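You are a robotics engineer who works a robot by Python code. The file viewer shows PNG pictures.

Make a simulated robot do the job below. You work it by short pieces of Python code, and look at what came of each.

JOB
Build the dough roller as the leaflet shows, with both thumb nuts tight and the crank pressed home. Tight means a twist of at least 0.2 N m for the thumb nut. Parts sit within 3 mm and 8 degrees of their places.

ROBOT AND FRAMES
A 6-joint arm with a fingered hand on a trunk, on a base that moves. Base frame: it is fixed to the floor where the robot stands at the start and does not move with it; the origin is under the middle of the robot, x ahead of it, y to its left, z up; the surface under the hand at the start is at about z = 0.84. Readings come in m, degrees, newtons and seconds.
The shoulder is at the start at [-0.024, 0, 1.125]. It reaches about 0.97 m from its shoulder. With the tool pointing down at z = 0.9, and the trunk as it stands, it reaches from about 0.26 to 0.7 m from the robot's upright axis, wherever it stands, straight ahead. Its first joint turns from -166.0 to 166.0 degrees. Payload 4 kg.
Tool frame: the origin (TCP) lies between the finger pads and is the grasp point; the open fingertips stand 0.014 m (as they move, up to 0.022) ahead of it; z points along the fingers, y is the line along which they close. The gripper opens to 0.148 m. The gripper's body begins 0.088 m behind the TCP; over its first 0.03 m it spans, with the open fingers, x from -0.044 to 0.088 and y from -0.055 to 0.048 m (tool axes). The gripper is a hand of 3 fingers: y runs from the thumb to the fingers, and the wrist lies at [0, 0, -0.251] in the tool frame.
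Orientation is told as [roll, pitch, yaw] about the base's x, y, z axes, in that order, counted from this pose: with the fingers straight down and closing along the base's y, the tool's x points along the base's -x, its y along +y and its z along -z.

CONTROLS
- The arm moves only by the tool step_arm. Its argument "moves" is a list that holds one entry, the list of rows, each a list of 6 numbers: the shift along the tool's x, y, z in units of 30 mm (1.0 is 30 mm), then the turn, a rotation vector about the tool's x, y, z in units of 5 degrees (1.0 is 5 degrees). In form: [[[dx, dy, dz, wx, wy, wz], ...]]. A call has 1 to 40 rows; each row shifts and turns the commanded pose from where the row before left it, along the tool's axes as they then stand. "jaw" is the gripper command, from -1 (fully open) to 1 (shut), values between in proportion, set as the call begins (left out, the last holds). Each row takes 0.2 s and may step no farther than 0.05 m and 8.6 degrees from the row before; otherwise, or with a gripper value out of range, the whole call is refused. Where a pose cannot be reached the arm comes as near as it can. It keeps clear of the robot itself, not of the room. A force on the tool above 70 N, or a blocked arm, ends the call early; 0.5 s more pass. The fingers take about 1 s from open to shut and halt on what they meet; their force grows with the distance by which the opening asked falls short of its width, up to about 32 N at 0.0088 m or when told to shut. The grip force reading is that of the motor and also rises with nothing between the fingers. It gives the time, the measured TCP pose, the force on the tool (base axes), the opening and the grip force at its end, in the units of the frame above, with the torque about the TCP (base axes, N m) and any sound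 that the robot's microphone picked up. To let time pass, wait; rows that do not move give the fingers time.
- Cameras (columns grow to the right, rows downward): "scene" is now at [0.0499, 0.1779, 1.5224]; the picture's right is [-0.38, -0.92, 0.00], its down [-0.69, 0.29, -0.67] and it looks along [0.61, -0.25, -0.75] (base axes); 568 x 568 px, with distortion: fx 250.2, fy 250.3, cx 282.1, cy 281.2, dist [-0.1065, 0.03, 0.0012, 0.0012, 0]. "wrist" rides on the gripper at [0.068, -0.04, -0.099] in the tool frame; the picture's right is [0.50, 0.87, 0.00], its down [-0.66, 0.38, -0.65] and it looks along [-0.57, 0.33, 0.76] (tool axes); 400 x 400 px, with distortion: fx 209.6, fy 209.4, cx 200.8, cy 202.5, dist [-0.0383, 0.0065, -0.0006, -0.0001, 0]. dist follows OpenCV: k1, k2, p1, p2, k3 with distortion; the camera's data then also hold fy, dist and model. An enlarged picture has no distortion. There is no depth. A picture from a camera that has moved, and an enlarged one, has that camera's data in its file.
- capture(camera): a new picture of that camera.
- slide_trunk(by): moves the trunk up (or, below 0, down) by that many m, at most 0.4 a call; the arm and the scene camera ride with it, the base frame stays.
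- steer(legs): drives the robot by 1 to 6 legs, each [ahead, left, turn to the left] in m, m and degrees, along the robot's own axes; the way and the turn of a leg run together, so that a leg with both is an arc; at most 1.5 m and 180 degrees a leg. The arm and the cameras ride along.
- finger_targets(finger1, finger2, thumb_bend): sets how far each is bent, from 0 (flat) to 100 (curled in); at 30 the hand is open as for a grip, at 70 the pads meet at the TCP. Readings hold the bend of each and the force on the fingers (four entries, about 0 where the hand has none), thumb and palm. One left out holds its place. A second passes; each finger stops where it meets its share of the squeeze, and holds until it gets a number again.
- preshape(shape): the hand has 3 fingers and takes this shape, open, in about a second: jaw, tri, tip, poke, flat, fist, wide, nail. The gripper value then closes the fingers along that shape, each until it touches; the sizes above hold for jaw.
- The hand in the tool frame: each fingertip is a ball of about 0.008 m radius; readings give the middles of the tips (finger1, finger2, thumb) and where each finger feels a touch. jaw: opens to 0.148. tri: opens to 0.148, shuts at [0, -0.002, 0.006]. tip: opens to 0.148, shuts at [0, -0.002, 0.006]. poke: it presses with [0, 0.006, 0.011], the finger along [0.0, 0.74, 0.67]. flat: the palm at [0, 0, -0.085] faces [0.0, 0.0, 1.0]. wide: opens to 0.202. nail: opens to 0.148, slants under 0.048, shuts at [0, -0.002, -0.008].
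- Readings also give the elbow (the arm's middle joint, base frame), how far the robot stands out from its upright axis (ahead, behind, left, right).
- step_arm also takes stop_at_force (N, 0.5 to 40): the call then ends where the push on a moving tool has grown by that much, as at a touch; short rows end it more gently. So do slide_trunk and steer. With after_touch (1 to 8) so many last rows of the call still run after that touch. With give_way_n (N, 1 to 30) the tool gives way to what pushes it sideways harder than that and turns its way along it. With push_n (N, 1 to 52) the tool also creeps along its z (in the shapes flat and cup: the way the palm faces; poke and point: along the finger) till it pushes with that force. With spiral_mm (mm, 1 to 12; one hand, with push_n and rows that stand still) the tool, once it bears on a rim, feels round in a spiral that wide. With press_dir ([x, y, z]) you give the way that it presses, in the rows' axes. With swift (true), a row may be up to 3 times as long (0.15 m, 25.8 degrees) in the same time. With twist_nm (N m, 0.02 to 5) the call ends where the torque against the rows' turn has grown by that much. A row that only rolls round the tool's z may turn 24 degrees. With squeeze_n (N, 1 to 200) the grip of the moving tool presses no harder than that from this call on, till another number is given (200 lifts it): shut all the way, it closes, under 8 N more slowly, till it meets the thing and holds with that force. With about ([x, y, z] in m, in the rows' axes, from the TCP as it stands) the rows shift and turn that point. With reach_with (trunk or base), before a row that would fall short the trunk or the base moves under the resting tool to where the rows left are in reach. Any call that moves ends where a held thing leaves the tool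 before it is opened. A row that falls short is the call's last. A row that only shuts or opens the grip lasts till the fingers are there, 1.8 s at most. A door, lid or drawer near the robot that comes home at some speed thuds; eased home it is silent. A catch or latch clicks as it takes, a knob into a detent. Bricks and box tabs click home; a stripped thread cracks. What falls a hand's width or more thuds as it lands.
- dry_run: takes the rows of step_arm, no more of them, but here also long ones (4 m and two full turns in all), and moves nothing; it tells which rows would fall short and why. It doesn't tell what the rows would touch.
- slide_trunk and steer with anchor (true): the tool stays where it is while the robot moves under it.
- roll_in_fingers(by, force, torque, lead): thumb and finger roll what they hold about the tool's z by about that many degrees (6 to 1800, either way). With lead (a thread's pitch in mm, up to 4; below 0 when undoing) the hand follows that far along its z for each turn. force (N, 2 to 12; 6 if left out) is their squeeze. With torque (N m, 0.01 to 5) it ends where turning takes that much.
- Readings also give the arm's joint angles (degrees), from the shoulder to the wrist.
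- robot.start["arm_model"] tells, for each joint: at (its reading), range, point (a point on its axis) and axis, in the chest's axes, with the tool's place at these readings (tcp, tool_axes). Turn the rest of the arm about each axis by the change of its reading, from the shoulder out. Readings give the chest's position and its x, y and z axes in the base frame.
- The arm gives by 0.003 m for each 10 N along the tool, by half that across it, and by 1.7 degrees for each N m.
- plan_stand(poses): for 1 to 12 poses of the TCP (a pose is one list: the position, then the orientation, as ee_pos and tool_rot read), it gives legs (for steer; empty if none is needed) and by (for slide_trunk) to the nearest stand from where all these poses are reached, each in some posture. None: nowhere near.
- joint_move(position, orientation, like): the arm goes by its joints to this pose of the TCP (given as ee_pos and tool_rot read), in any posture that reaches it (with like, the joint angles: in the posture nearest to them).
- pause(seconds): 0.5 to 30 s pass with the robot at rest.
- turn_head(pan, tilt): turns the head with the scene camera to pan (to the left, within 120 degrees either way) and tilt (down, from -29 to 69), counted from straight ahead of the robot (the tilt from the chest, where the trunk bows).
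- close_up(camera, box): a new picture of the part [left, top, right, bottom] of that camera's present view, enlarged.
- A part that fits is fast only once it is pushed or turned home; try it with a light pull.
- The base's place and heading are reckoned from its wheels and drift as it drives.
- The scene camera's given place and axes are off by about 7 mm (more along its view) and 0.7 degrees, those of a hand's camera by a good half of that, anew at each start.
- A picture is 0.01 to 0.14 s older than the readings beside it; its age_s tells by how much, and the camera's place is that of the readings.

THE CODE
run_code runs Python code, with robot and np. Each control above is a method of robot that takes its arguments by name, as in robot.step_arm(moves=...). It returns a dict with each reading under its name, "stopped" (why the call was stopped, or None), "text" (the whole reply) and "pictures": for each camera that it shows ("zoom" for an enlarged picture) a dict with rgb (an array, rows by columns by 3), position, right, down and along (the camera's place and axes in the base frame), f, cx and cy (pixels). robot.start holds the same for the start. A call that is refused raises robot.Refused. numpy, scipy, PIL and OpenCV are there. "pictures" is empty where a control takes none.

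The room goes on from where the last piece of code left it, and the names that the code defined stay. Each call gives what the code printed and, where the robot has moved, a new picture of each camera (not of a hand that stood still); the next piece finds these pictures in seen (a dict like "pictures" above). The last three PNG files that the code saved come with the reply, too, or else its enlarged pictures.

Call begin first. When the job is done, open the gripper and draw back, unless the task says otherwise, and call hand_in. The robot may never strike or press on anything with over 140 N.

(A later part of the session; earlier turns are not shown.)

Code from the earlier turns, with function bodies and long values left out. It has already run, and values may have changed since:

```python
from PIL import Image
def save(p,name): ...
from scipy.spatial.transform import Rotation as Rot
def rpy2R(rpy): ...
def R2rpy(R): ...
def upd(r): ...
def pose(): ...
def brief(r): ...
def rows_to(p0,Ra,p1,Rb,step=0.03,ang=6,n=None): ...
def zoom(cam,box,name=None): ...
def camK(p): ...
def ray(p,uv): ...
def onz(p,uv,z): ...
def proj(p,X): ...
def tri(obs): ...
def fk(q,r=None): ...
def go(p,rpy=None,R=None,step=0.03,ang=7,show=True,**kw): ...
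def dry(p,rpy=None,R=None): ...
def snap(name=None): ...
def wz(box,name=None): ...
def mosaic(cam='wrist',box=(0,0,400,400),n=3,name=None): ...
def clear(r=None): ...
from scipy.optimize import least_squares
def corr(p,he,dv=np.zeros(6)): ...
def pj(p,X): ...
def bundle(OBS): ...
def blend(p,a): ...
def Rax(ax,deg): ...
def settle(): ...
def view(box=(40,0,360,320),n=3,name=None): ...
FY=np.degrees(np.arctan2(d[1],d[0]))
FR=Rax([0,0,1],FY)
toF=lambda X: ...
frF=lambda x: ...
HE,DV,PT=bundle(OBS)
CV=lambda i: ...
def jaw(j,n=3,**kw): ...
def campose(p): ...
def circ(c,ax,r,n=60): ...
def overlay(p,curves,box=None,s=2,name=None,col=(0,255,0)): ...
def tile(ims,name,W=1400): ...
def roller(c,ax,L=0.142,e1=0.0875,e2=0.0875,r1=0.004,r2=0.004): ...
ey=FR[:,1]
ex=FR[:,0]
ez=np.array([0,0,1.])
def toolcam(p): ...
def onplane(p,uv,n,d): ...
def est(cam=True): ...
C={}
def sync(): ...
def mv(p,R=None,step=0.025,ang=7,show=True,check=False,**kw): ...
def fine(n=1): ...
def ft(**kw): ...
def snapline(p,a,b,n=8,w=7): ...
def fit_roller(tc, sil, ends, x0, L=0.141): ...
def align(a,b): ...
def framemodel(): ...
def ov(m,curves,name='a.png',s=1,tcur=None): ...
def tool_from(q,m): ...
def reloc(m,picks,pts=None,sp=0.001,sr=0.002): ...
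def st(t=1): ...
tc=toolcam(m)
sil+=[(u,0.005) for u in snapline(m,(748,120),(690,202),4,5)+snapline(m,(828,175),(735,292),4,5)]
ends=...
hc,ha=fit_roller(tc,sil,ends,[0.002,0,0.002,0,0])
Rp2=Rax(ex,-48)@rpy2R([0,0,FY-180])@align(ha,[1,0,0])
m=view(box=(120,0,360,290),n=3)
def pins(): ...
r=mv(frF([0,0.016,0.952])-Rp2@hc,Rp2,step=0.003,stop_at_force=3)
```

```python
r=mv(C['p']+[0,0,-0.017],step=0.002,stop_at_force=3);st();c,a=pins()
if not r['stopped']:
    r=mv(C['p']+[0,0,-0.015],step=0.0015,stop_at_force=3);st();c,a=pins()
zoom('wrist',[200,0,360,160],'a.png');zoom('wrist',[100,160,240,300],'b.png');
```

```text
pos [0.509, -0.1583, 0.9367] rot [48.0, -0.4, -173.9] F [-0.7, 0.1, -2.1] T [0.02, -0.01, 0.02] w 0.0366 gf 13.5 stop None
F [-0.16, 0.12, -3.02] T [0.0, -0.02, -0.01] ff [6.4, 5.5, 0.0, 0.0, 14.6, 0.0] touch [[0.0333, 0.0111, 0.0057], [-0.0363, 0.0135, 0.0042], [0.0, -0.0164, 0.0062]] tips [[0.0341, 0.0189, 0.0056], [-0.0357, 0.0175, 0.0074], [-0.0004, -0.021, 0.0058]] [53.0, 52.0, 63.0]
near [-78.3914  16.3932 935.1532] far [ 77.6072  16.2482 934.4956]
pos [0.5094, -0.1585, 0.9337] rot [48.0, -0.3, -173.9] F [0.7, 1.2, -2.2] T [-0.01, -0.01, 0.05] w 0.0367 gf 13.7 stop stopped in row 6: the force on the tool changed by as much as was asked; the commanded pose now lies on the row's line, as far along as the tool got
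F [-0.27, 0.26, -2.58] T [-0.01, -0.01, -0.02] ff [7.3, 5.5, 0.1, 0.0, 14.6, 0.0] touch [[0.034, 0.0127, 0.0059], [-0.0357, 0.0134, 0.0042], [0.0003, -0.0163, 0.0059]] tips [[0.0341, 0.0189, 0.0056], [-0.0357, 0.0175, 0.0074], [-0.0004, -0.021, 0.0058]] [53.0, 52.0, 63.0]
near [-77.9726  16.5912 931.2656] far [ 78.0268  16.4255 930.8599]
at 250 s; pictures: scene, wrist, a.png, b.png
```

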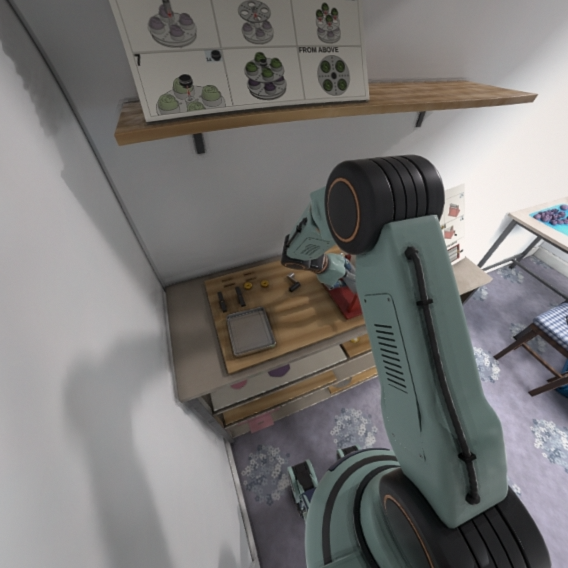

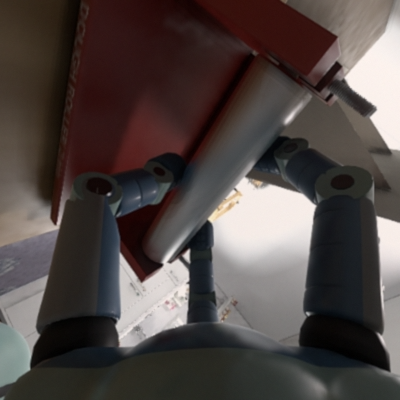

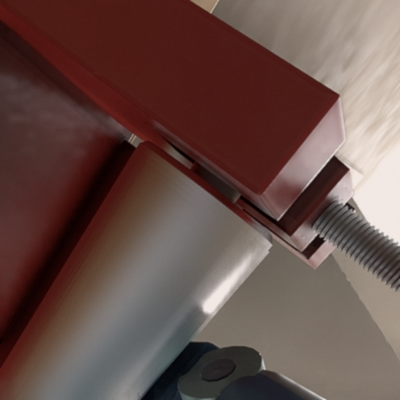

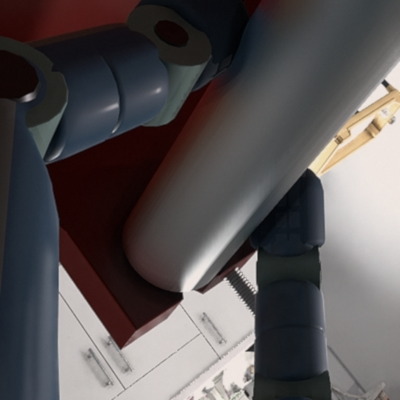

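```python
for b in (61,59,57,55):
    ft(thumb_bend=b)
st()
zoom('wrist',[100,20,360,280],'a.png');
```

```text
bend [52.0, 52.0, 62.0] tips [[0.0363, 0.0208, 0.0058], [-0.0348, 0.021, 0.0062], [0.0001, -0.025, 0.0065]] ff [0.1, 0.0, 0.0, 0.1, 5.5, 0.1] F [0.0, 3.5, -3.2] gf 2.9 touch [None, None, [-0.0003, -0.0203, 0.0075]]
bend [52.0, 52.0, 59.0] tips [[0.0349, 0.0212, 0.0071], [-0.0348, 0.021, 0.0062], [-0.0003, -0.0316, 0.0068]] ff [1.8, 0.0, 0.0, 0.1, 0.0, 0.0] F [-0.1, 1.2, 0.8] gf 0.4 touch [[0.0392, 0.0174, 0.0161], None, None]
bend [52.0, 52.0, 56.0] tips [[0.0365, 0.02, 0.0061], [-0.0348, 0.021, 0.0062], [0.0005, -0.0339, 0.0055]] ff [0.1, 0.0, 0.0, 0.0, 0.0, 0.1] F [0.6, -0.4, -0.5] gf 0.0 touch None
bend [52.0, 52.0, 55.0] tips [[0.0365, 0.02, 0.0061], [-0.0348, 0.021, 0.0062], [0.0002, -0.036, 0.0063]] ff [0.1, 0.0, 0.0, 0.1, 0.0, 0.0] F [-0.4, 0.1, 0.3] gf 0.0 touch None
F [0.03, 0.31, 0.17] T [-0.03, 0.01, 0.0] ff [0.1, 0.1, 0.1, 0.0, 0.1, 0.0] touch None tips [[0.0365, 0.02, 0.0061], [-0.0348, 0.021, 0.0062], [0.0002, -0.036, 0.0063]] [52.0, 52.0, 55.0]
at 256 s; pictures: scene, wrist, a.png
```

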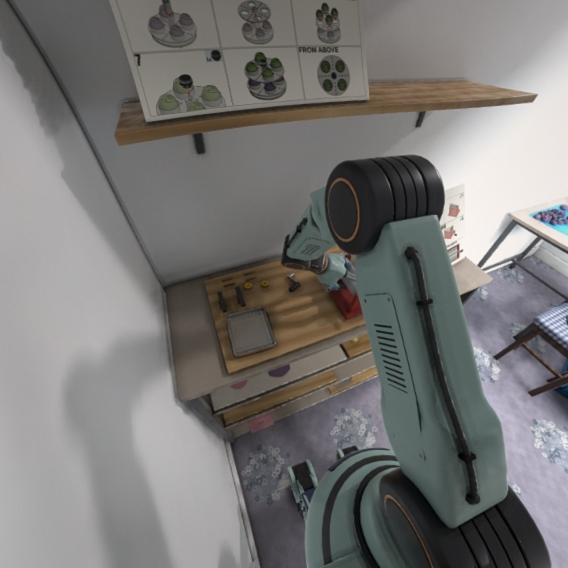

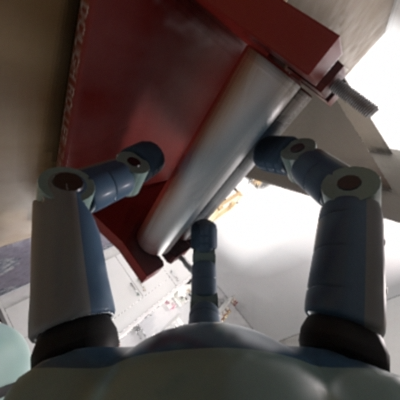

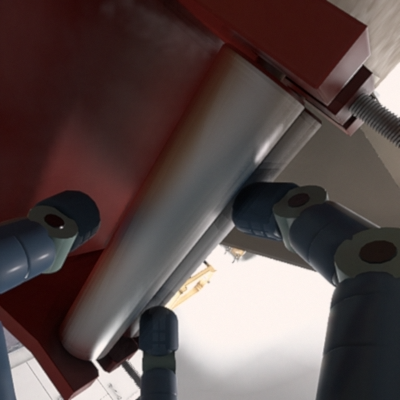

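```python
sync();r=mv(C['p']-C['R'][:,2]*0.05+[0,0,0.005],step=0.008,stop_at_force=4)
r=mv(C['p']+[0,0.02,0.05],step=0.015)
r=mv([0.49,-0.10,1.01],rpy2R([0,0,-110]),check=True)
m=view(box=(60,20,340,300),n=3);ov(m,roller(frF([0,-0.016,0.9215]),ex,L=0.14)+roller(frF([0,0.016,0.9215]),ex,L=0.141,e2=0.1155,r1=0.005,r2=0.005));
Rt=Rax(ex,30)@rpy2R([0,0,FY+60])
r=mv([0.55,0.08,0.99],rpy2R([0,0,20]),check=True)
dry([0.58,0.13,0.925],R=Rt)
```

```text
pos [0.5049, -0.1224, 0.9707] rot [48.0, -0.4, -174.0] F [-0.3, -0.8, 0.3] T [-0.01, 0.0, 0.02] w 0.0525 gf 0.1 stop None
pos [0.5064, -0.1008, 1.0225] rot [48.0, -0.4, -173.9] F [0.0, 0.2, -0.5] T [-0.04, -0.04, 0.05] w 0.0525 gf 0.0 stop None
pos [0.4884, -0.1016, 1.0104] rot [0.3, 0.4, -109.7] F [0.1, 0.2, 0.3] T [0.01, 0.0, -0.03] w 0.0525 gf 0.1 stop None
view 24 [ 0.4885 -0.1018  1.0104] [0.2, 0.3, -109.8]
pos [0.5494, 0.0795, 0.9892] rot [-0.1, 0.2, 20.4] F [-0.5, -0.6, -0.5] T [-0.05, -0.02, -0.01] w 0.0525 gf 0.1 stop None
would fall short: row 7 (row 7: joint 6 at its end (1 is at the shoulder); short by 0.004 m and 3.0 degrees; another posture of the arm reaches the last pose; with reach_with the robot looks for a place from which the rows are in reach)
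fingertips at the last pose, as now bent (base frame): [[0.545, 0.111, 0.909], [0.574, 0.168, 0.94], [0.612, 0.121, 0.91]]
at 267 s; pictures: scene, wrist, a.png
```

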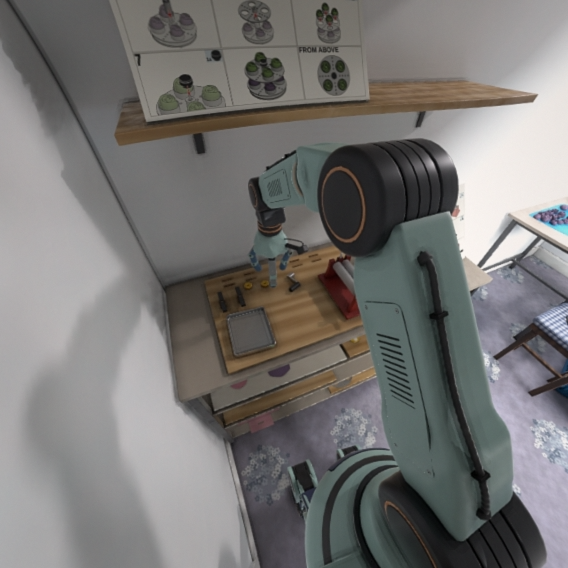

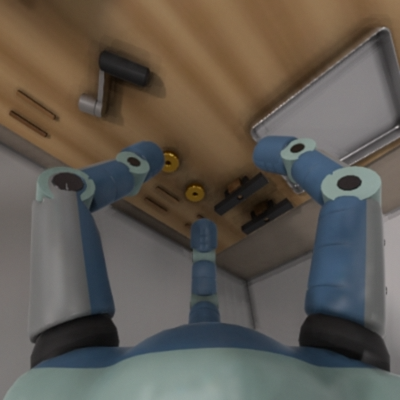

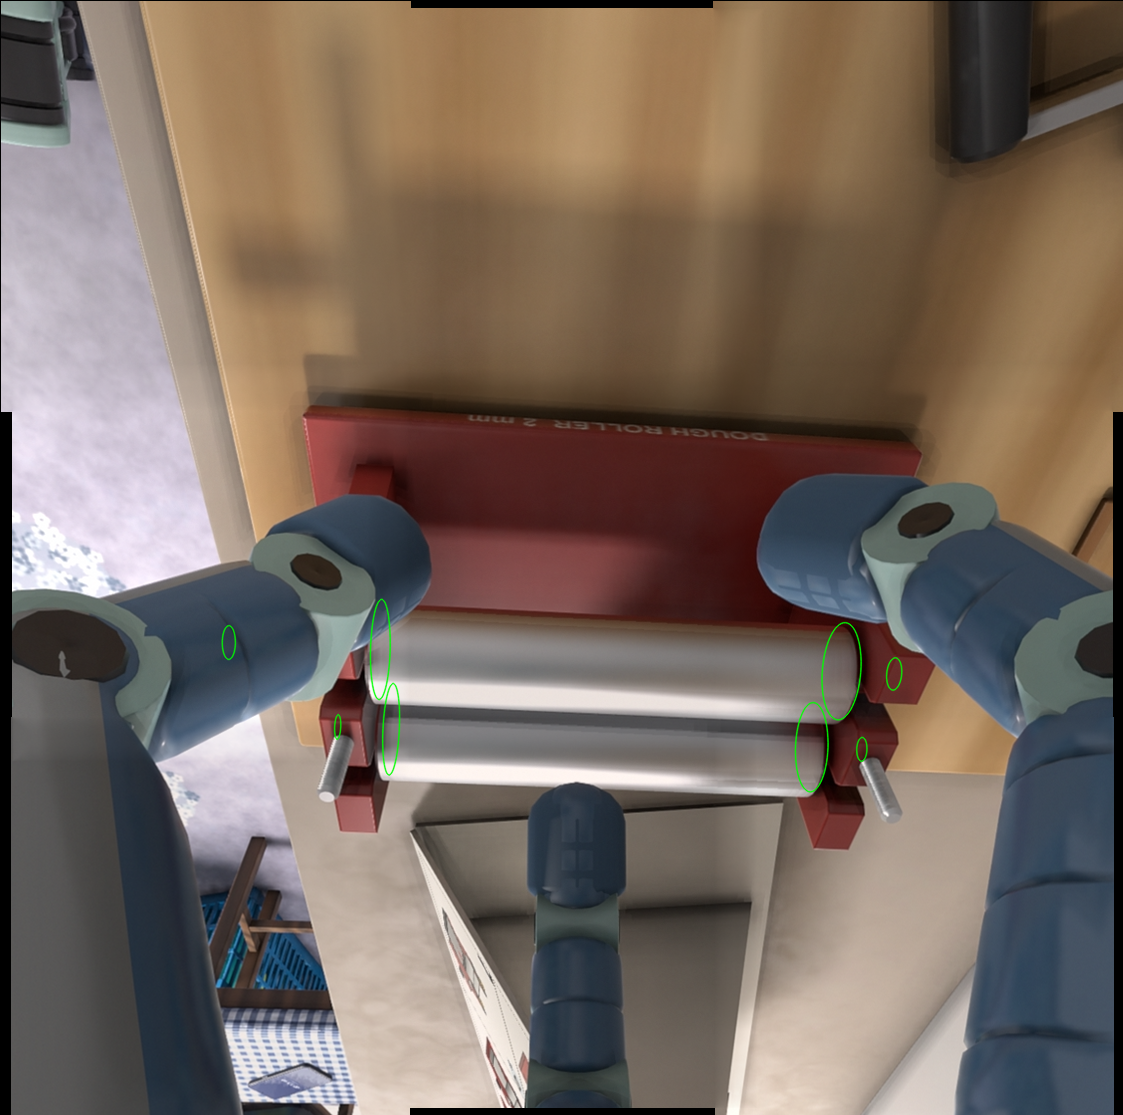

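```python
upd(robot.preshape(shape='jaw'));jaw(-1)
Rt=Rax(ex,30)@rpy2R([0,0,FY+45])
sync();r=mv([0.575,0.11,0.935],Rt,check=True,step=0.015);print(r['joint angles'])
m=view(box=(110,60,310,260),n=3,name='a.png')
```

```text
pos [0.575, 0.1096, 0.9347] rot [22.3, -20.9, 47.7] F [0.4, 0.3, 0.4] T [0.0, 0.0, 0.01] w 0.1481 gf 0.0 stop None
[1.5, 43.7, 0.0, 75.9, 34.5, 62.4, -162.4]
view 25 [0.5751 0.1099 0.9343] [22.5, -20.9, 47.6]
at 271 s; pictures: scene, wrist, a.png
```

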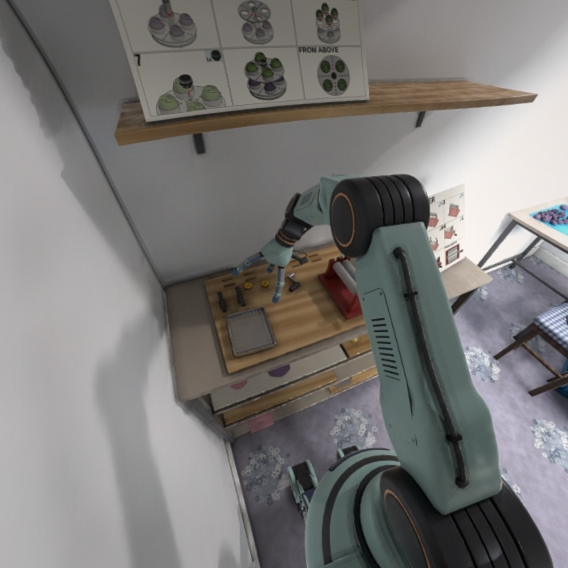

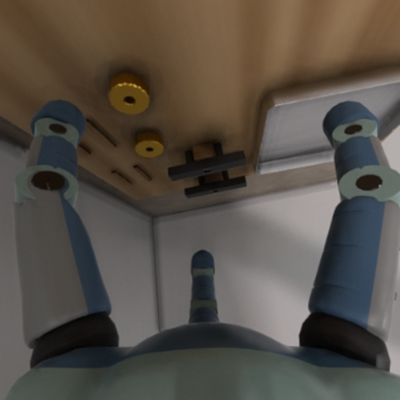

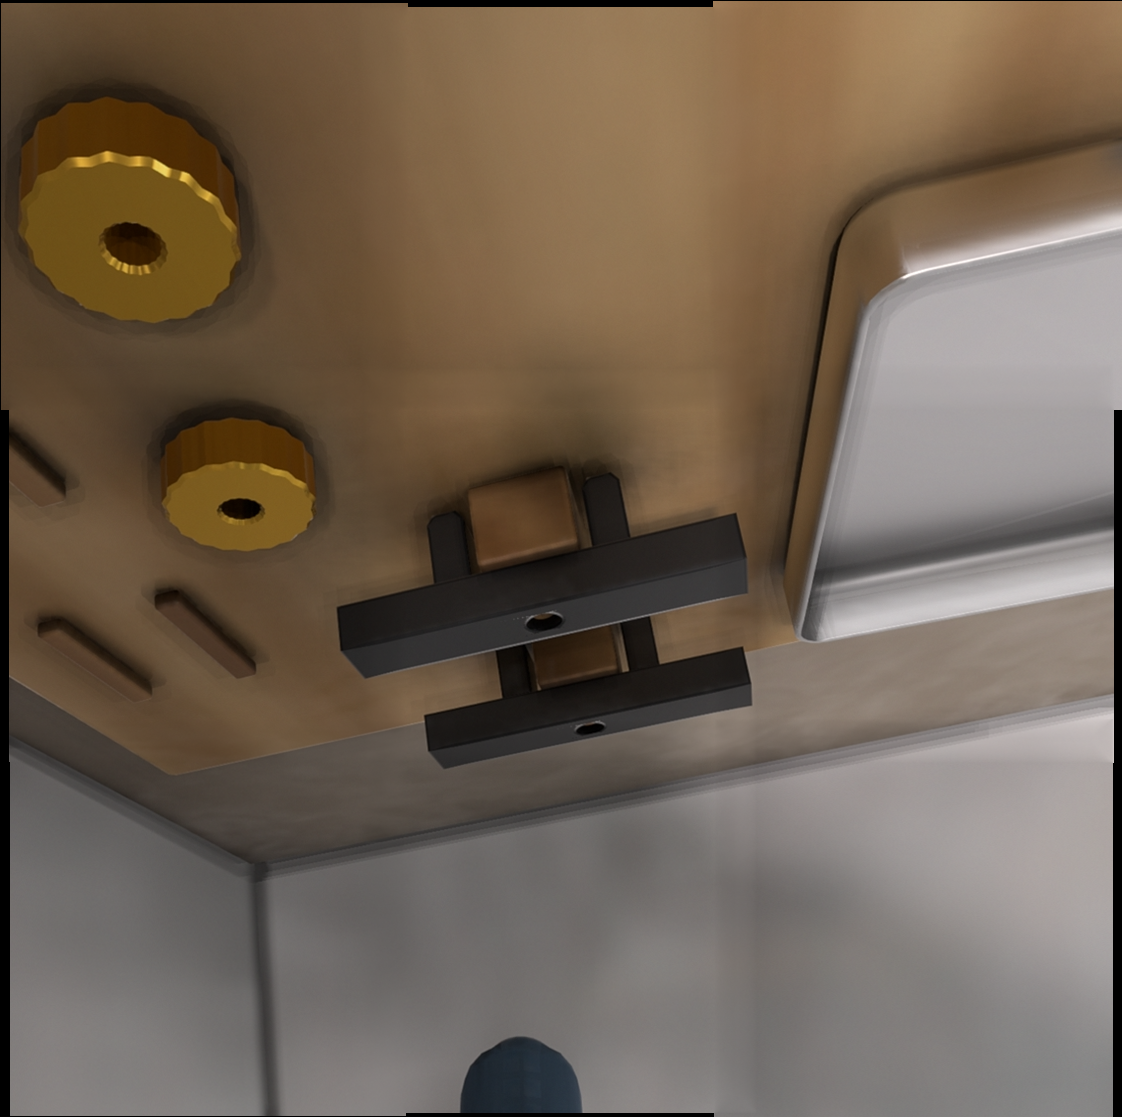

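```python
q=corr(m,HE)
pts=dict(cAfm=PT['cAfm'],cAfp=PT['cAfp'],cAnm=PT['cAnm'],cAnp=PT['cAnp'],capA=PT['capA'],capB=PT['capB'],nutA=PT['nutA'],nutB=PT['nutB'])
for n in pts: print(n,pj(q,pts[n]).round(1))
tp,tR,q=reloc(m,dict(cAfm=(341,650),cAfp=(365,678),cAnm=(746,558),cAnp=(747,592),capA=(544,622),capB=(590,728),nutA=(133,248),nutB=(241,511)),pts)
for yF in (0.342,0.344):
  print(yF)
  for nm,uv in dict(barTf=(341,650),barBf=(338,607),barTn=(746,558),barBn=(737,513),legf_end0=(433,516),legf_end1=(455,511),legf0=(428,527),legf1=(463,519),legn_end0=(590,476),legn_end1=(612,472),legn0=(584,488),legn1=(620,481),blk0=(469,490),blk1=(566,467),blk2=(480,567)).items():
    print(nm,(toF(onplane(q,uv,ey,ey@frF([0,yF,0])))*1000).round(1))
im=overlay(q,[],box=[400,440,680,640],s=4);Image.fromarray(np.clip(255*(im/255.)**0.55,0,255).astype(np.uint8)).save('a.png')
print('nut bottom',onz(q,(108,97),0.854)-PT['nutA'],'top',onz(q,(108,157),0.8675)-PT['nutA'],onz(q,(20,215),0.8675)-PT['nutA'],onz(q,(241,250),0.8675)-PT['nutA'])
```

```text
cAfm [[342.7 644.4]]
cAfp [[365.7 673.3]]
cAnm [[749.  552.2]]
cAnp [[749.6 590. ]]
capA [[546.6 618.7]]
capB [[592.  726.8]]
nutA [[134.5 241.6]]
nutB [[230.  515.1]]
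dv [-0.46 -0.7  -0.24] [-0.01 -0.    0.01] res [[0.3, -2.5], [-0.6, -1.9], [0.4, -2.2], [0.1, 1.3], [0.6, -0.1], [0.4, 1.1], [0.4, 0.2], [-12.1, 7.9]]
0.342
barTf [137.2 342.  881.7]
barBf [137.  342.  872.1]
barTn [ 57.5 342.  881.8]
barBn [ 57.2 342.  872.1]
legf_end0 [115.3 342.  856.7]
legf_end1 [110.7 342.  856.8]
legf0 [116.6 342.  859. ]
legf1 [109.3 342.  859.1]
legn_end0 [ 83.  342.  856.4]
legn_end1 [ 78.6 342.  856.8]
legn0 [ 84.5 342.  858.8]
legn1 [ 77.4 342.  859.2]
blk0 [107.3 342.  852.8]
blk1 [ 87.3 342.  853.1]
blk2 [107.3 342.  870.7]
0.344
barTf [137.8 344.  880.6]
barBf [137.6 344.  870.9]
barTn [ 57.3 344.  880.7]
barBn [ 57.  344.  870.9]
legf_end0 [115.8 344.  855.4]
legf_end1 [111.1 344.  855.5]
legf0 [117.1 344.  857.6]
legf1 [109.7 344.  857.8]
legn_end0 [ 83.1 344.  855.1]
legn_end1 [ 78.7 344.  855.4]
legn0 [ 84.7 344.  857.5]
legn1 [ 77.5 344.  857.9]
blk0 [107.7 344.  851.4]
blk1 [ 87.4 344.  851.7]
blk2 [107.6 344.  869.5]
nut bottom [-0.0013 -0.0094 -0.0139] top [-0.0025 -0.0124 -0.0004] [ 0.0109 -0.0073 -0.0004] [-0.0126  0.0038 -0.0004]
at 271 s; pictures: a.png
```

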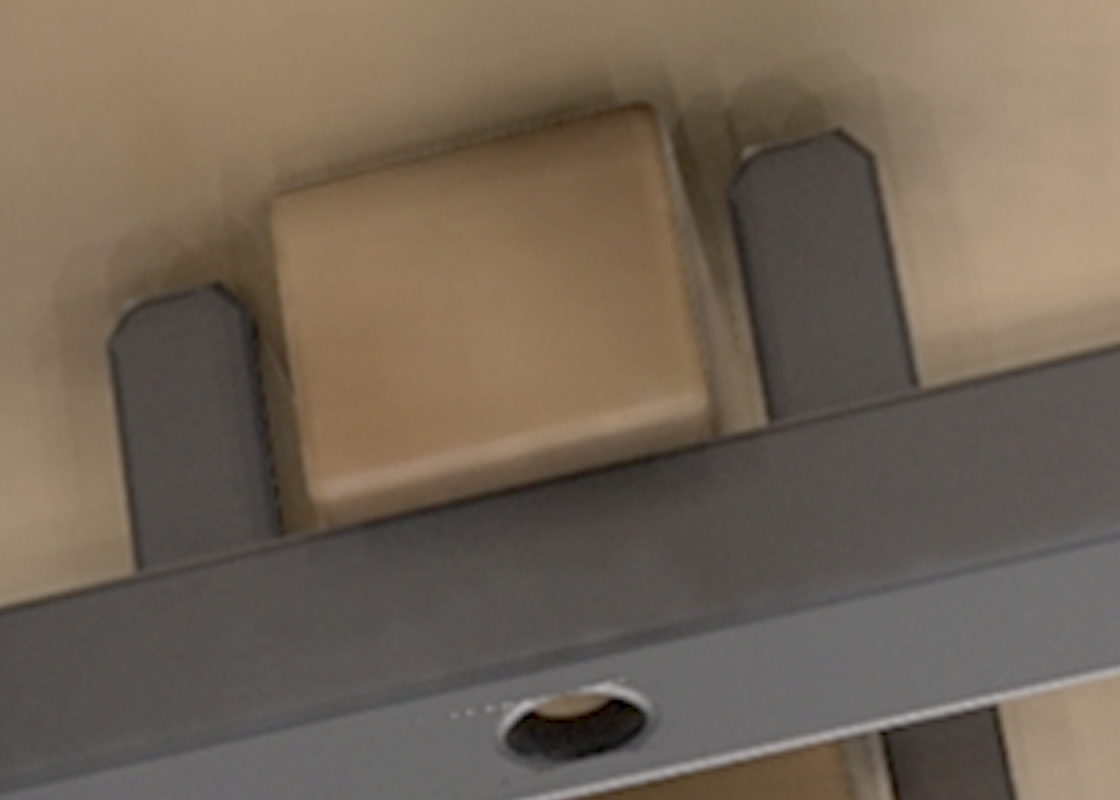

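```python
def capmodel(c,R):
    # c: middle of top face; R: columns = long axis, cross axis, up
    f=lambda x,y,z:c+R@np.array([x,y,z])
    top=np.array([f(x,y,0) for x,y in[(-.04,-.007),(.04,-.007),(.04,.007),(-.04,.007),(-.04,-.007)]])
    cs=[top,top-R[:,2]*0.01,circ(c,R[:,2],0.0035)]
    for s in(-1,1):
        for y in(-0.0055,0.0055): cs.append(np.array([f(s*0.016-0.0036,y,-0.01),f(s*0.016-0.0036,y,-0.026),f(s*0.016+0.0036,y,-0.026),f(s*0.016+0.0036,y,-0.01)]))
    return cs
CA=frF([0.0972,0.3487,0.882]);CB=frF([0.0973,0.4087,0.882])
Rc_=rpy2R([0,0,FY])
r=mv(CA+[0,-0.02,0.07],Rc_,check=True,step=0.015)
ft(finger1=61,finger2=61,thumb_bend=58)
tg=CA+[0,0,0.003]+ey*0.0075
r=mv(tg+[0,0,0.025],Rc_,step=0.01);fine()
m=view(box=(110,20,330,260),n=2);ov(m,capmodel(CA,FR));
```

```text
pos [0.569, 0.1604, 0.9514] rot [0.3, 0.0, 6.5] F [-0.1, -0.7, -0.4] T [0.02, -0.02, 0.02] w 0.1481 gf 0.1 stop None
bend [53.0, 53.0, 57.0] tips [[0.0309, 0.0187, 0.0109], [-0.0317, 0.0181, 0.0116], [0.0001, -0.0522, 0.0118]] ff [0.0, 0.0, 0.0, 0.0, 0.1, 0.0] F [0.8, 0.0, -0.4] gf 0.1 touch None
pos [0.5674, 0.19, 0.9094] rot [0.3, 0.0, 6.6] F [-0.3, 0.7, 0.1] T [-0.03, -0.01, -0.02] w 0.0343 gf 0.1 stop None
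err [-1.9  0.3  0.8] [ 0.23  0.07 -0.07]
view 26 [0.5698 0.1899 0.9088] [0.3, 0.0, 6.6]
at 277 s; pictures: scene, wrist, a.png
```

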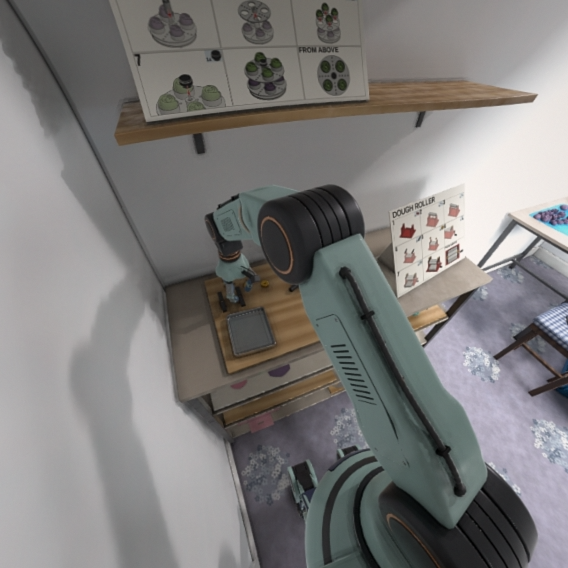

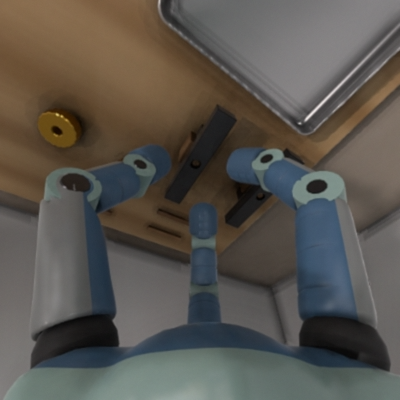

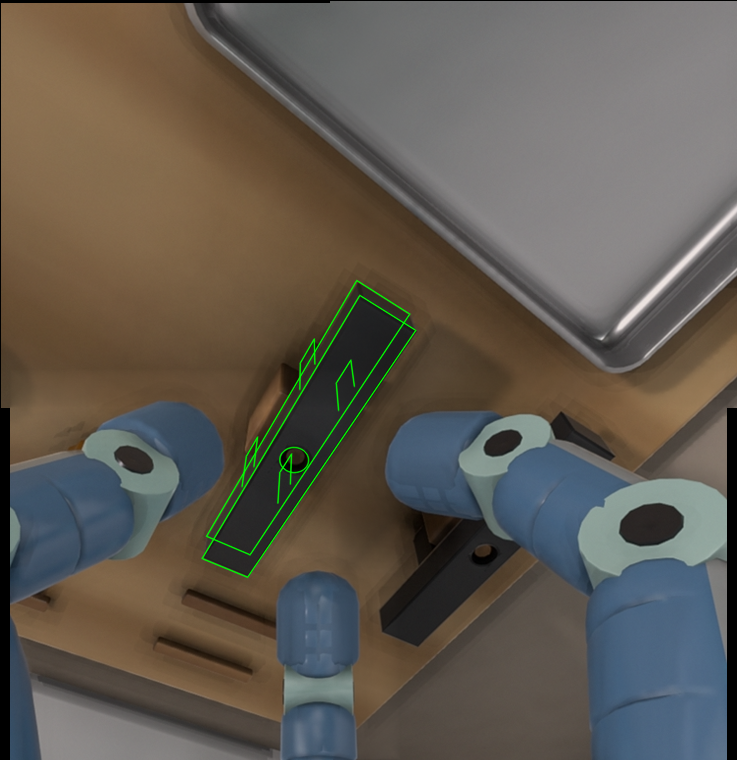

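```python
r=mv(tg+[0,0,0.002],Rc_,step=0.005,stop_at_force=3);settle();sync();print(C['p']-tg)
tg2=CA+[0,0,0.0025]+ey*0.003
r=mv(tg2,Rc_,step=0.002);st(0.5);print(est()[0]-tg2)
ft(thumb_bend=64);ft(thumb_bend=66);ft(thumb_bend=67.5);st();
```

```text
pos [0.5707, 0.1898, 0.8865] rot [0.3, 0.0, 6.6] F [0.4, 0.3, -0.6] T [-0.03, -0.01, 0.0] w 0.0343 gf 0.1 stop None
[ 0.0008 -0.0002  0.0015]
pos [0.5694, 0.1853, 0.8839] rot [-0.1, 0.1, 7.0] F [-0.3, 0.1, 0.3] T [-0.04, -0.01, 0.0] w 0.0343 gf 0.0 stop None
F [-0.18, 0.14, 0.09] T [0.0, 0.03, 0.02] ff [0.1, 0.0, 0.0, 0.1, 0.1, 0.0] touch None tips [[0.0229, 0.0115, 0.0069], [-0.0205, 0.0118, 0.0065], [-0.0008, -0.0325, 0.0058]] [61.0, 61.0, 57.0]
[-0.0005  0.0002  0.    ]
bend [61.0, 61.0, 64.0] tips [[0.0229, 0.0115, 0.0069], [-0.0205, 0.0118, 0.0065], [-0.0001, -0.0185, 0.0055]] ff [0.1, 0.0, 0.0, 0.0, 0.0, 0.0] F [0.7, 0.1, 0.0] gf 0.0 touch None
bend [62.0, 61.0, 67.0] tips [[0.0204, 0.0122, 0.0051], [-0.0217, 0.0129, 0.0075], [0.0004, -0.0152, 0.0066]] ff [0.8, 0.7, 0.1, 0.0, 2.9, 0.0] F [0.1, -0.9, 0.8] gf 2.8 touch [[0.0205, 0.0055, 0.0052], [-0.0217, 0.0066, 0.0069], [-0.0003, -0.0086, 0.0086]]
bend [60.0, 61.0, 69.0] tips [[0.0207, 0.0133, 0.0073], [-0.0219, 0.0132, 0.0045], [0.0002, -0.0137, 0.0077]] ff [1.6, 1.6, 0.0, 0.0, 8.0, 0.0] F [0.0, -3.1, 3.2] gf 5.3 touch [[0.0209, 0.007, 0.0068], [-0.022, 0.007, 0.005], [0.0, -0.0082, 0.0095]]
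F [0.12, -3.39, 2.9] T [-0.05, 0.02, -0.01] ff [1.7, 1.3, 0.0, 0.0, 8.1, 0.0] touch [[0.0208, 0.0077, 0.0076], [-0.0217, 0.0069, 0.0041], [0.0, -0.008, 0.0091]] tips [[0.0207, 0.0133, 0.0073], [-0.0219, 0.0132, 0.0045], [0.0002, -0.0137, 0.0077]] [60.0, 61.0, 69.0]
at 285 s; pictures: scene, wrist
```

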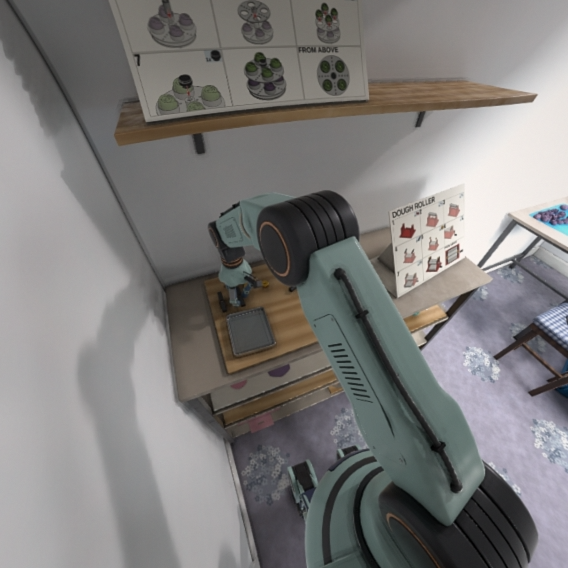

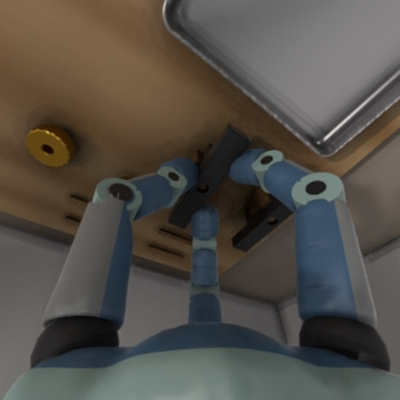

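```python
r=mv(C['p']+[0,0,0.004],step=0.002);st();
zoom('wrist',[150,110,270,240],'a.png');
```

```text
pos [0.5689, 0.1841, 0.887] rot [-0.2, 0.1, 7.0] F [0.9, -3.7, -0.8] T [-0.03, -0.05, 0.02] w 0.0188 gf 4.0 stop None
F [1.06, -2.82, -0.62] T [-0.02, -0.05, -0.01] ff [1.5, 1.2, 0.0, 0.0, 5.7, 0.1] touch [[0.021, 0.0073, 0.0071], [-0.0222, 0.0062, 0.0045], [-0.0004, -0.0081, 0.0079]] tips [[0.0207, 0.0133, 0.0073], [-0.0219, 0.0132, 0.0045], [0.0002, -0.0137, 0.0077]] [60.0, 61.0, 69.0]
at 287 s; pictures: scene, wrist, a.png
```

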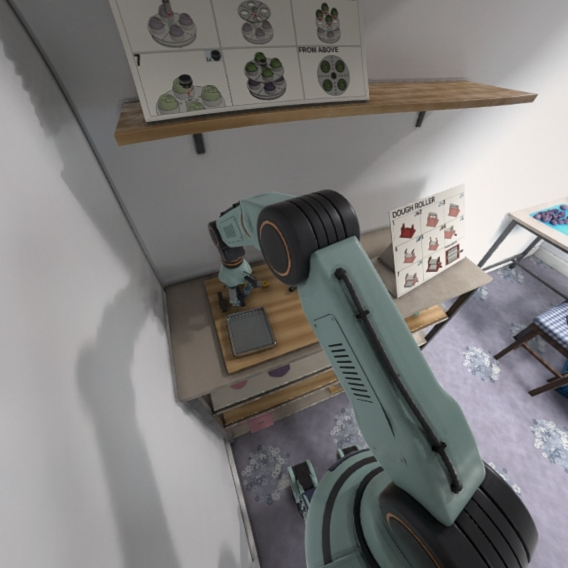

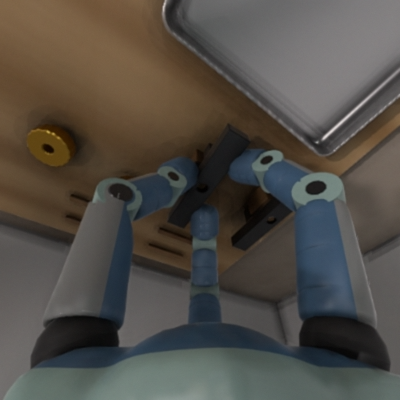

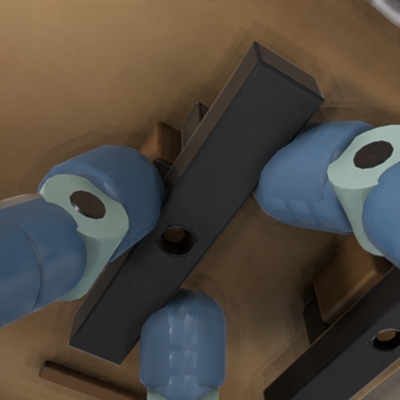

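```python
ft(finger1=63,finger2=63);st()
zoom('wrist',[150,110,270,240],'a.png');
```

```text
bend [60.0, 61.0, 66.0] tips [[0.023, 0.0127, 0.0052], [-0.0209, 0.0125, 0.0064], [0.0001, -0.0145, 0.0059]] ff [0.2, 0.3, 0.1, 0.0, 1.1, 0.0] F [-0.6, -0.6, -1.2] gf 1.2 touch [None, None, [-0.0003, -0.0078, 0.0065]]
F [-0.32, 0.36, 0.27] T [-0.02, -0.02, -0.01] ff [2.5, 2.3, 0.0, 0.1, 3.6, 0.1] touch [[0.0156, 0.0029, 0.006], [-0.016, 0.0037, 0.0074], [0.0004, -0.0111, 0.0058]] tips [[0.0142, 0.0089, 0.0061], [-0.0158, 0.0103, 0.0058], [0.0003, -0.0176, 0.0071]] [65.0, 64.0, 66.0]
at 289 s; pictures: scene, wrist, a.png
```

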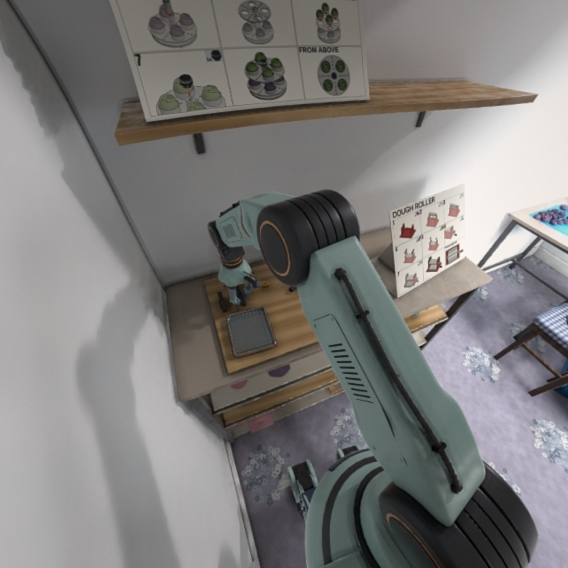

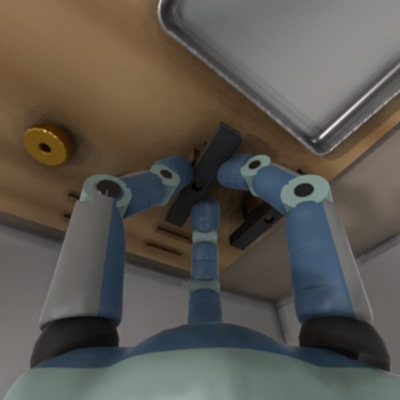

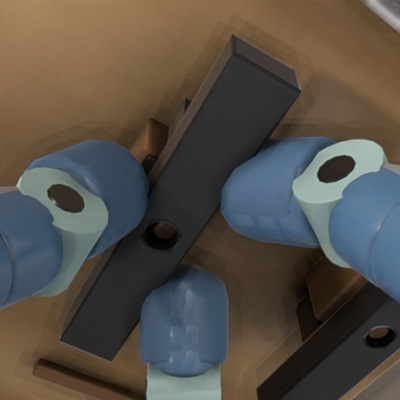

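```python
r=mv(C['p']+[0,0,0.004],step=0.002);st();
ft(thumb_bend=68);st()
r=mv(C['p']+[0,0,0.022],step=0.003);st();
m=view(box=(140,100,280,250),n=2,name='a.png')
```

```text
pos [0.5693, 0.1851, 0.892] rot [-0.1, 0.0, 7.0] F [-1.0, 1.8, -0.1] T [0.01, -0.01, -0.04] w 0.0155 gf 3.6 stop None
F [-1.21, 0.86, -0.06] T [0.0, 0.05, 0.01] ff [2.4, 1.9, 0.0, 0.0, 3.5, 0.1] touch [[0.016, 0.0017, 0.006], [-0.0158, 0.0046, 0.0075], [0.0002, -0.0114, 0.0059]] tips [[0.0155, 0.0087, 0.0039], [-0.0155, 0.0115, 0.005], [0.0003, -0.0176, 0.0071]] [65.0, 64.0, 66.0]
bend [60.0, 63.0, 66.0] tips [[0.0237, 0.0099, 0.0073], [-0.0157, 0.0123, 0.0067], [0.0005, -0.0148, 0.0068]] ff [1.8, 2.0, 0.0, 0.0, 1.4, 0.1] F [0.8, 1.0, 0.6] gf 2.8 touch [[0.0233, 0.0046, 0.0052], [-0.0157, 0.0069, 0.0111], [0.0011, -0.0083, 0.0074]]
F [0.48, 0.58, 1.23] T [0.01, -0.06, 0.01] ff [4.7, 5.5, 0.1, 0.1, 9.2, 0.0] touch [[0.0217, 0.007, 0.0046], [-0.0237, 0.0071, 0.0134], [0.0009, -0.007, 0.0074]] tips [[0.023, 0.0125, 0.0068], [-0.0236, 0.0109, 0.0055], [-0.0002, -0.0118, 0.0062]] [60.0, 60.0, 67.0]
pos [0.5706, 0.1847, 0.9142] rot [-0.1, 0.0, 7.0] F [0.3, 0.5, -0.3] T [0.01, -0.02, 0.0] w 0.0151 gf 5.1 stop None
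F [0.08, 0.09, -0.14] T [-0.01, 0.0, -0.01] ff [2.8, 2.4, 0.0, 0.1, 4.8, 0.0] touch [[0.0226, 0.0045, 0.0146], [-0.0246, 0.0081, 0.0154], [-0.0002, -0.0068, 0.0087]] tips [[0.0231, 0.0103, 0.0052], [-0.0227, 0.0121, 0.0069], [0.0002, -0.0101, 0.005]] [61.0, 60.0, 68.0]
view 27 [0.5705 0.1847 0.9138] [-0.1, 0.0, 7.0]
at 297 s; pictures: scene, wrist, a.png
```

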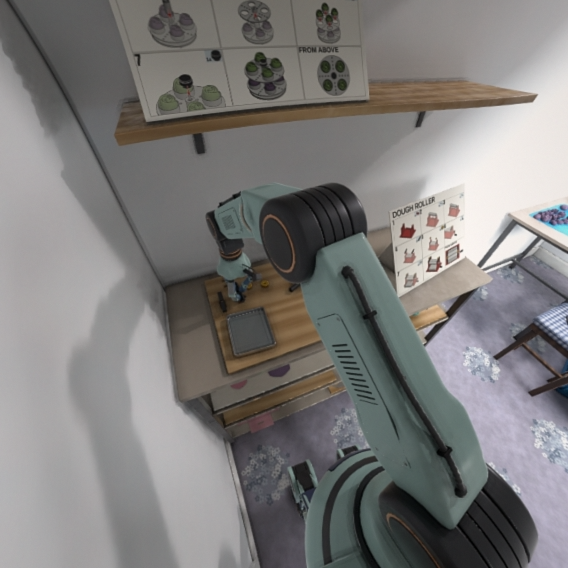

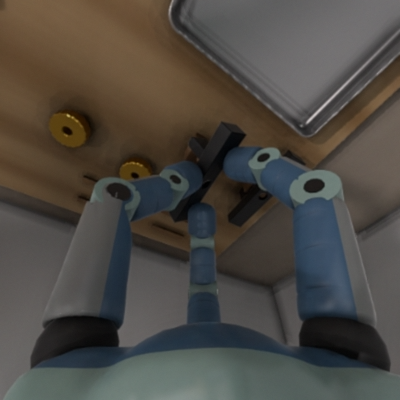

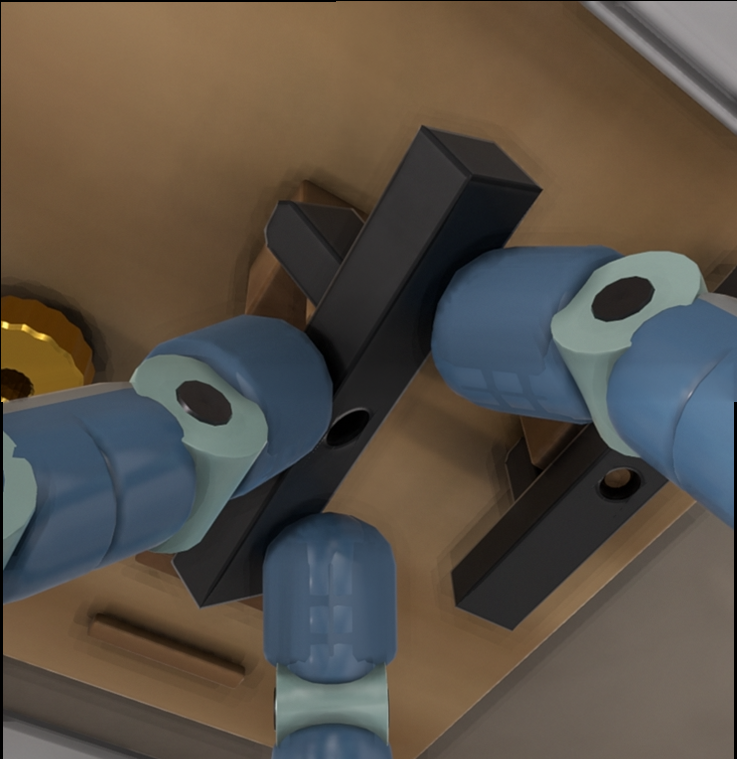

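```python
def fit_rigid(cams,X,U,c0,R0_):
    if not isinstance(cams,list): cams=[cams]*len(X)
    X=np.array(X,float);U=np.array(U,float)
    def f(x):
        R=Rot.from_rotvec(x[3:]).as_matrix()@R0_;return np.concatenate([pj(cm,x[:3]+R@xx)[0]-u for cm,xx,u in zip(cams,X,U)])
    s=least_squares(f,np.r_[c0,0,0,0],x_scale=0.001,loss='soft_l1');R=Rot.from_rotvec(s.x[3:]).as_matrix()@R0_
    print('c',(s.x[:3]*1000).round(1),'rot',np.degrees(s.x[3:]).round(1),'res',s.fun.round(1));return s.x[:3],R
RcT=np.diag([1.,-1,-1])  # cap axes in tool frame when square
tc=toolcam(m)
cc,cR=fit_rigid(tc,[(.04,.007,0),(.04,-.007,0),(.04,.007,-.01),(.04,-.007,-.01),(-.04,.007,0),(-.04,.007,-.01),(0,0,0)],[(470,178),(542,190),(423,126),(495,143),(201,607),(172,562),(349,427)],[0,0,0.008],RcT)
overlay(tc,capmodel(cc,cR),box=[0,0,737,759],s=1.3,name='a.png')
p,R=est();print(toF(p+R@cc)*1000,FR.T@R@cR)
zoom('scene',[205,260,275,330],'b.png');
```

```text
c [-1.9  2.3 11.5] rot [35.9 -0.3 -3.1] res [ 1.5 -1.   0.7  0.5 -1.3  0.2 -0.8  0.1 -0.2  0.6  0.6 -1.7 -0.3  0.2]
[ 98.939  353.3158 902.3945] [[-0.9983  0.0543 -0.0233]
 [-0.0576 -0.8068  0.588 ]
 [ 0.0131  0.5883  0.8085]]
at 297 s; pictures: a.png, b.png
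```

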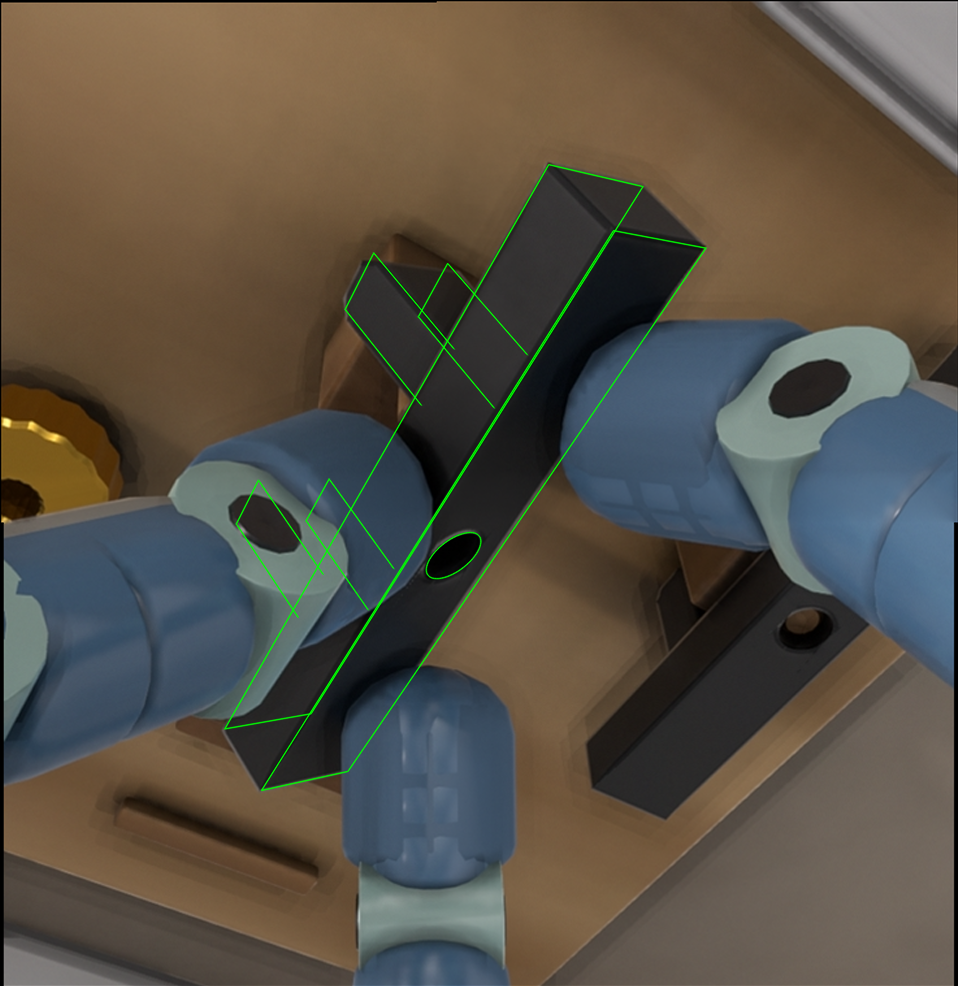

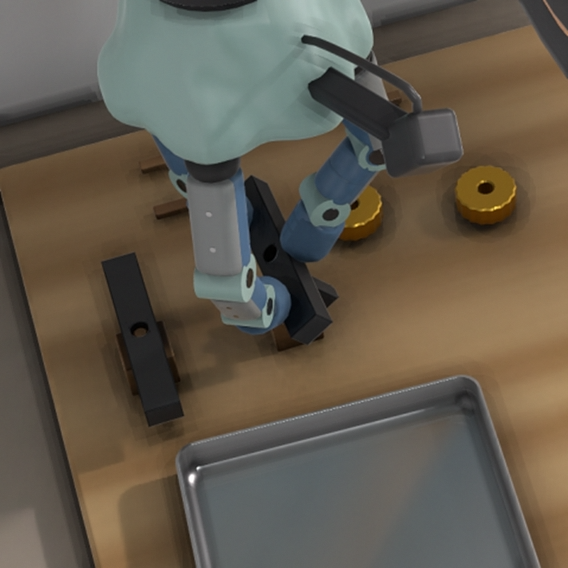

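```python
def mv_about(pt_tool,target,R,step=0.005,ang=3,show=True,check=False,**kw):
    # move so that the tool-fixed point goes on a straight line
    p0=C['p']+C['R']@pt_tool;target=np.array(target,float)
    rv=Rot.from_matrix(C['R'].T@R).as_rotvec()
    n=max(1,int(np.ceil(max(np.linalg.norm(target-p0)/step,np.degrees(np.linalg.norm(rv))/ang))));assert n<=40,n
    rows=[];pp,RR=C['p'],C['R']
    for i in range(1,n+1):
        Ri=C['R']@Rot.from_rotvec(rv*i/n).as_matrix();pi=p0+(target-p0)*i/n-Ri@pt_tool
        rows+=rows_to(pp,RR,pi,Ri,n=1);pp,RR=pi,Ri
    if check:
        t=robot.dry_run(moves=[rows])['text']
        if 'every row is in reach' not in t: raise RuntimeError(t)
    r=upd(robot.step_arm(moves=[rows],**kw))
    if r['stopped'] or 'give_way_n' in kw or 'push_n' in kw: sync()
    else: C['p'],C['R']=pp,RR
    if show: brief(r)
    return r
sync()
Rw=FR@np.diag([-1.,-1,1])@cR.T
r=mv_about(cc,CA+[0,0,0.020],Rw,ang=2.5,check=True);st()
m=view(box=(140,100,280,250),n=2);ov(m,capmodel(CB,FR)+[circ(CA+[0,0,-0.003],ez,0.0025)],tcur=capmodel(cc,cR),s=1.3);
zoom('scene',[205,260,275,330],'b.png');
```

```text
pos [0.5694, 0.1735, 0.9097] rot [35.7, 1.1, 3.6] F [-0.5, -0.1, -0.6] T [0.0, 0.01, -0.03] w 0.0145 gf 4.6 stop None
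F [-0.08, 0.25, -0.25] T [0.0, 0.01, 0.03] ff [2.5, 2.0, 0.0, 0.0, 4.2, 0.0] touch [[0.0232, 0.005, 0.0149], [-0.025, 0.008, 0.0139], [0.0001, -0.0047, 0.0087]] tips [[0.0231, 0.0103, 0.0052], [-0.0223, 0.0115, 0.0072], [0.0002, -0.0101, 0.005]] [61.0, 61.0, 68.0]
view 28 [0.5696 0.1737 0.9098] [35.6, 1.0, 3.6]
at 301 s; pictures: scene, wrist, a.png, b.png
```

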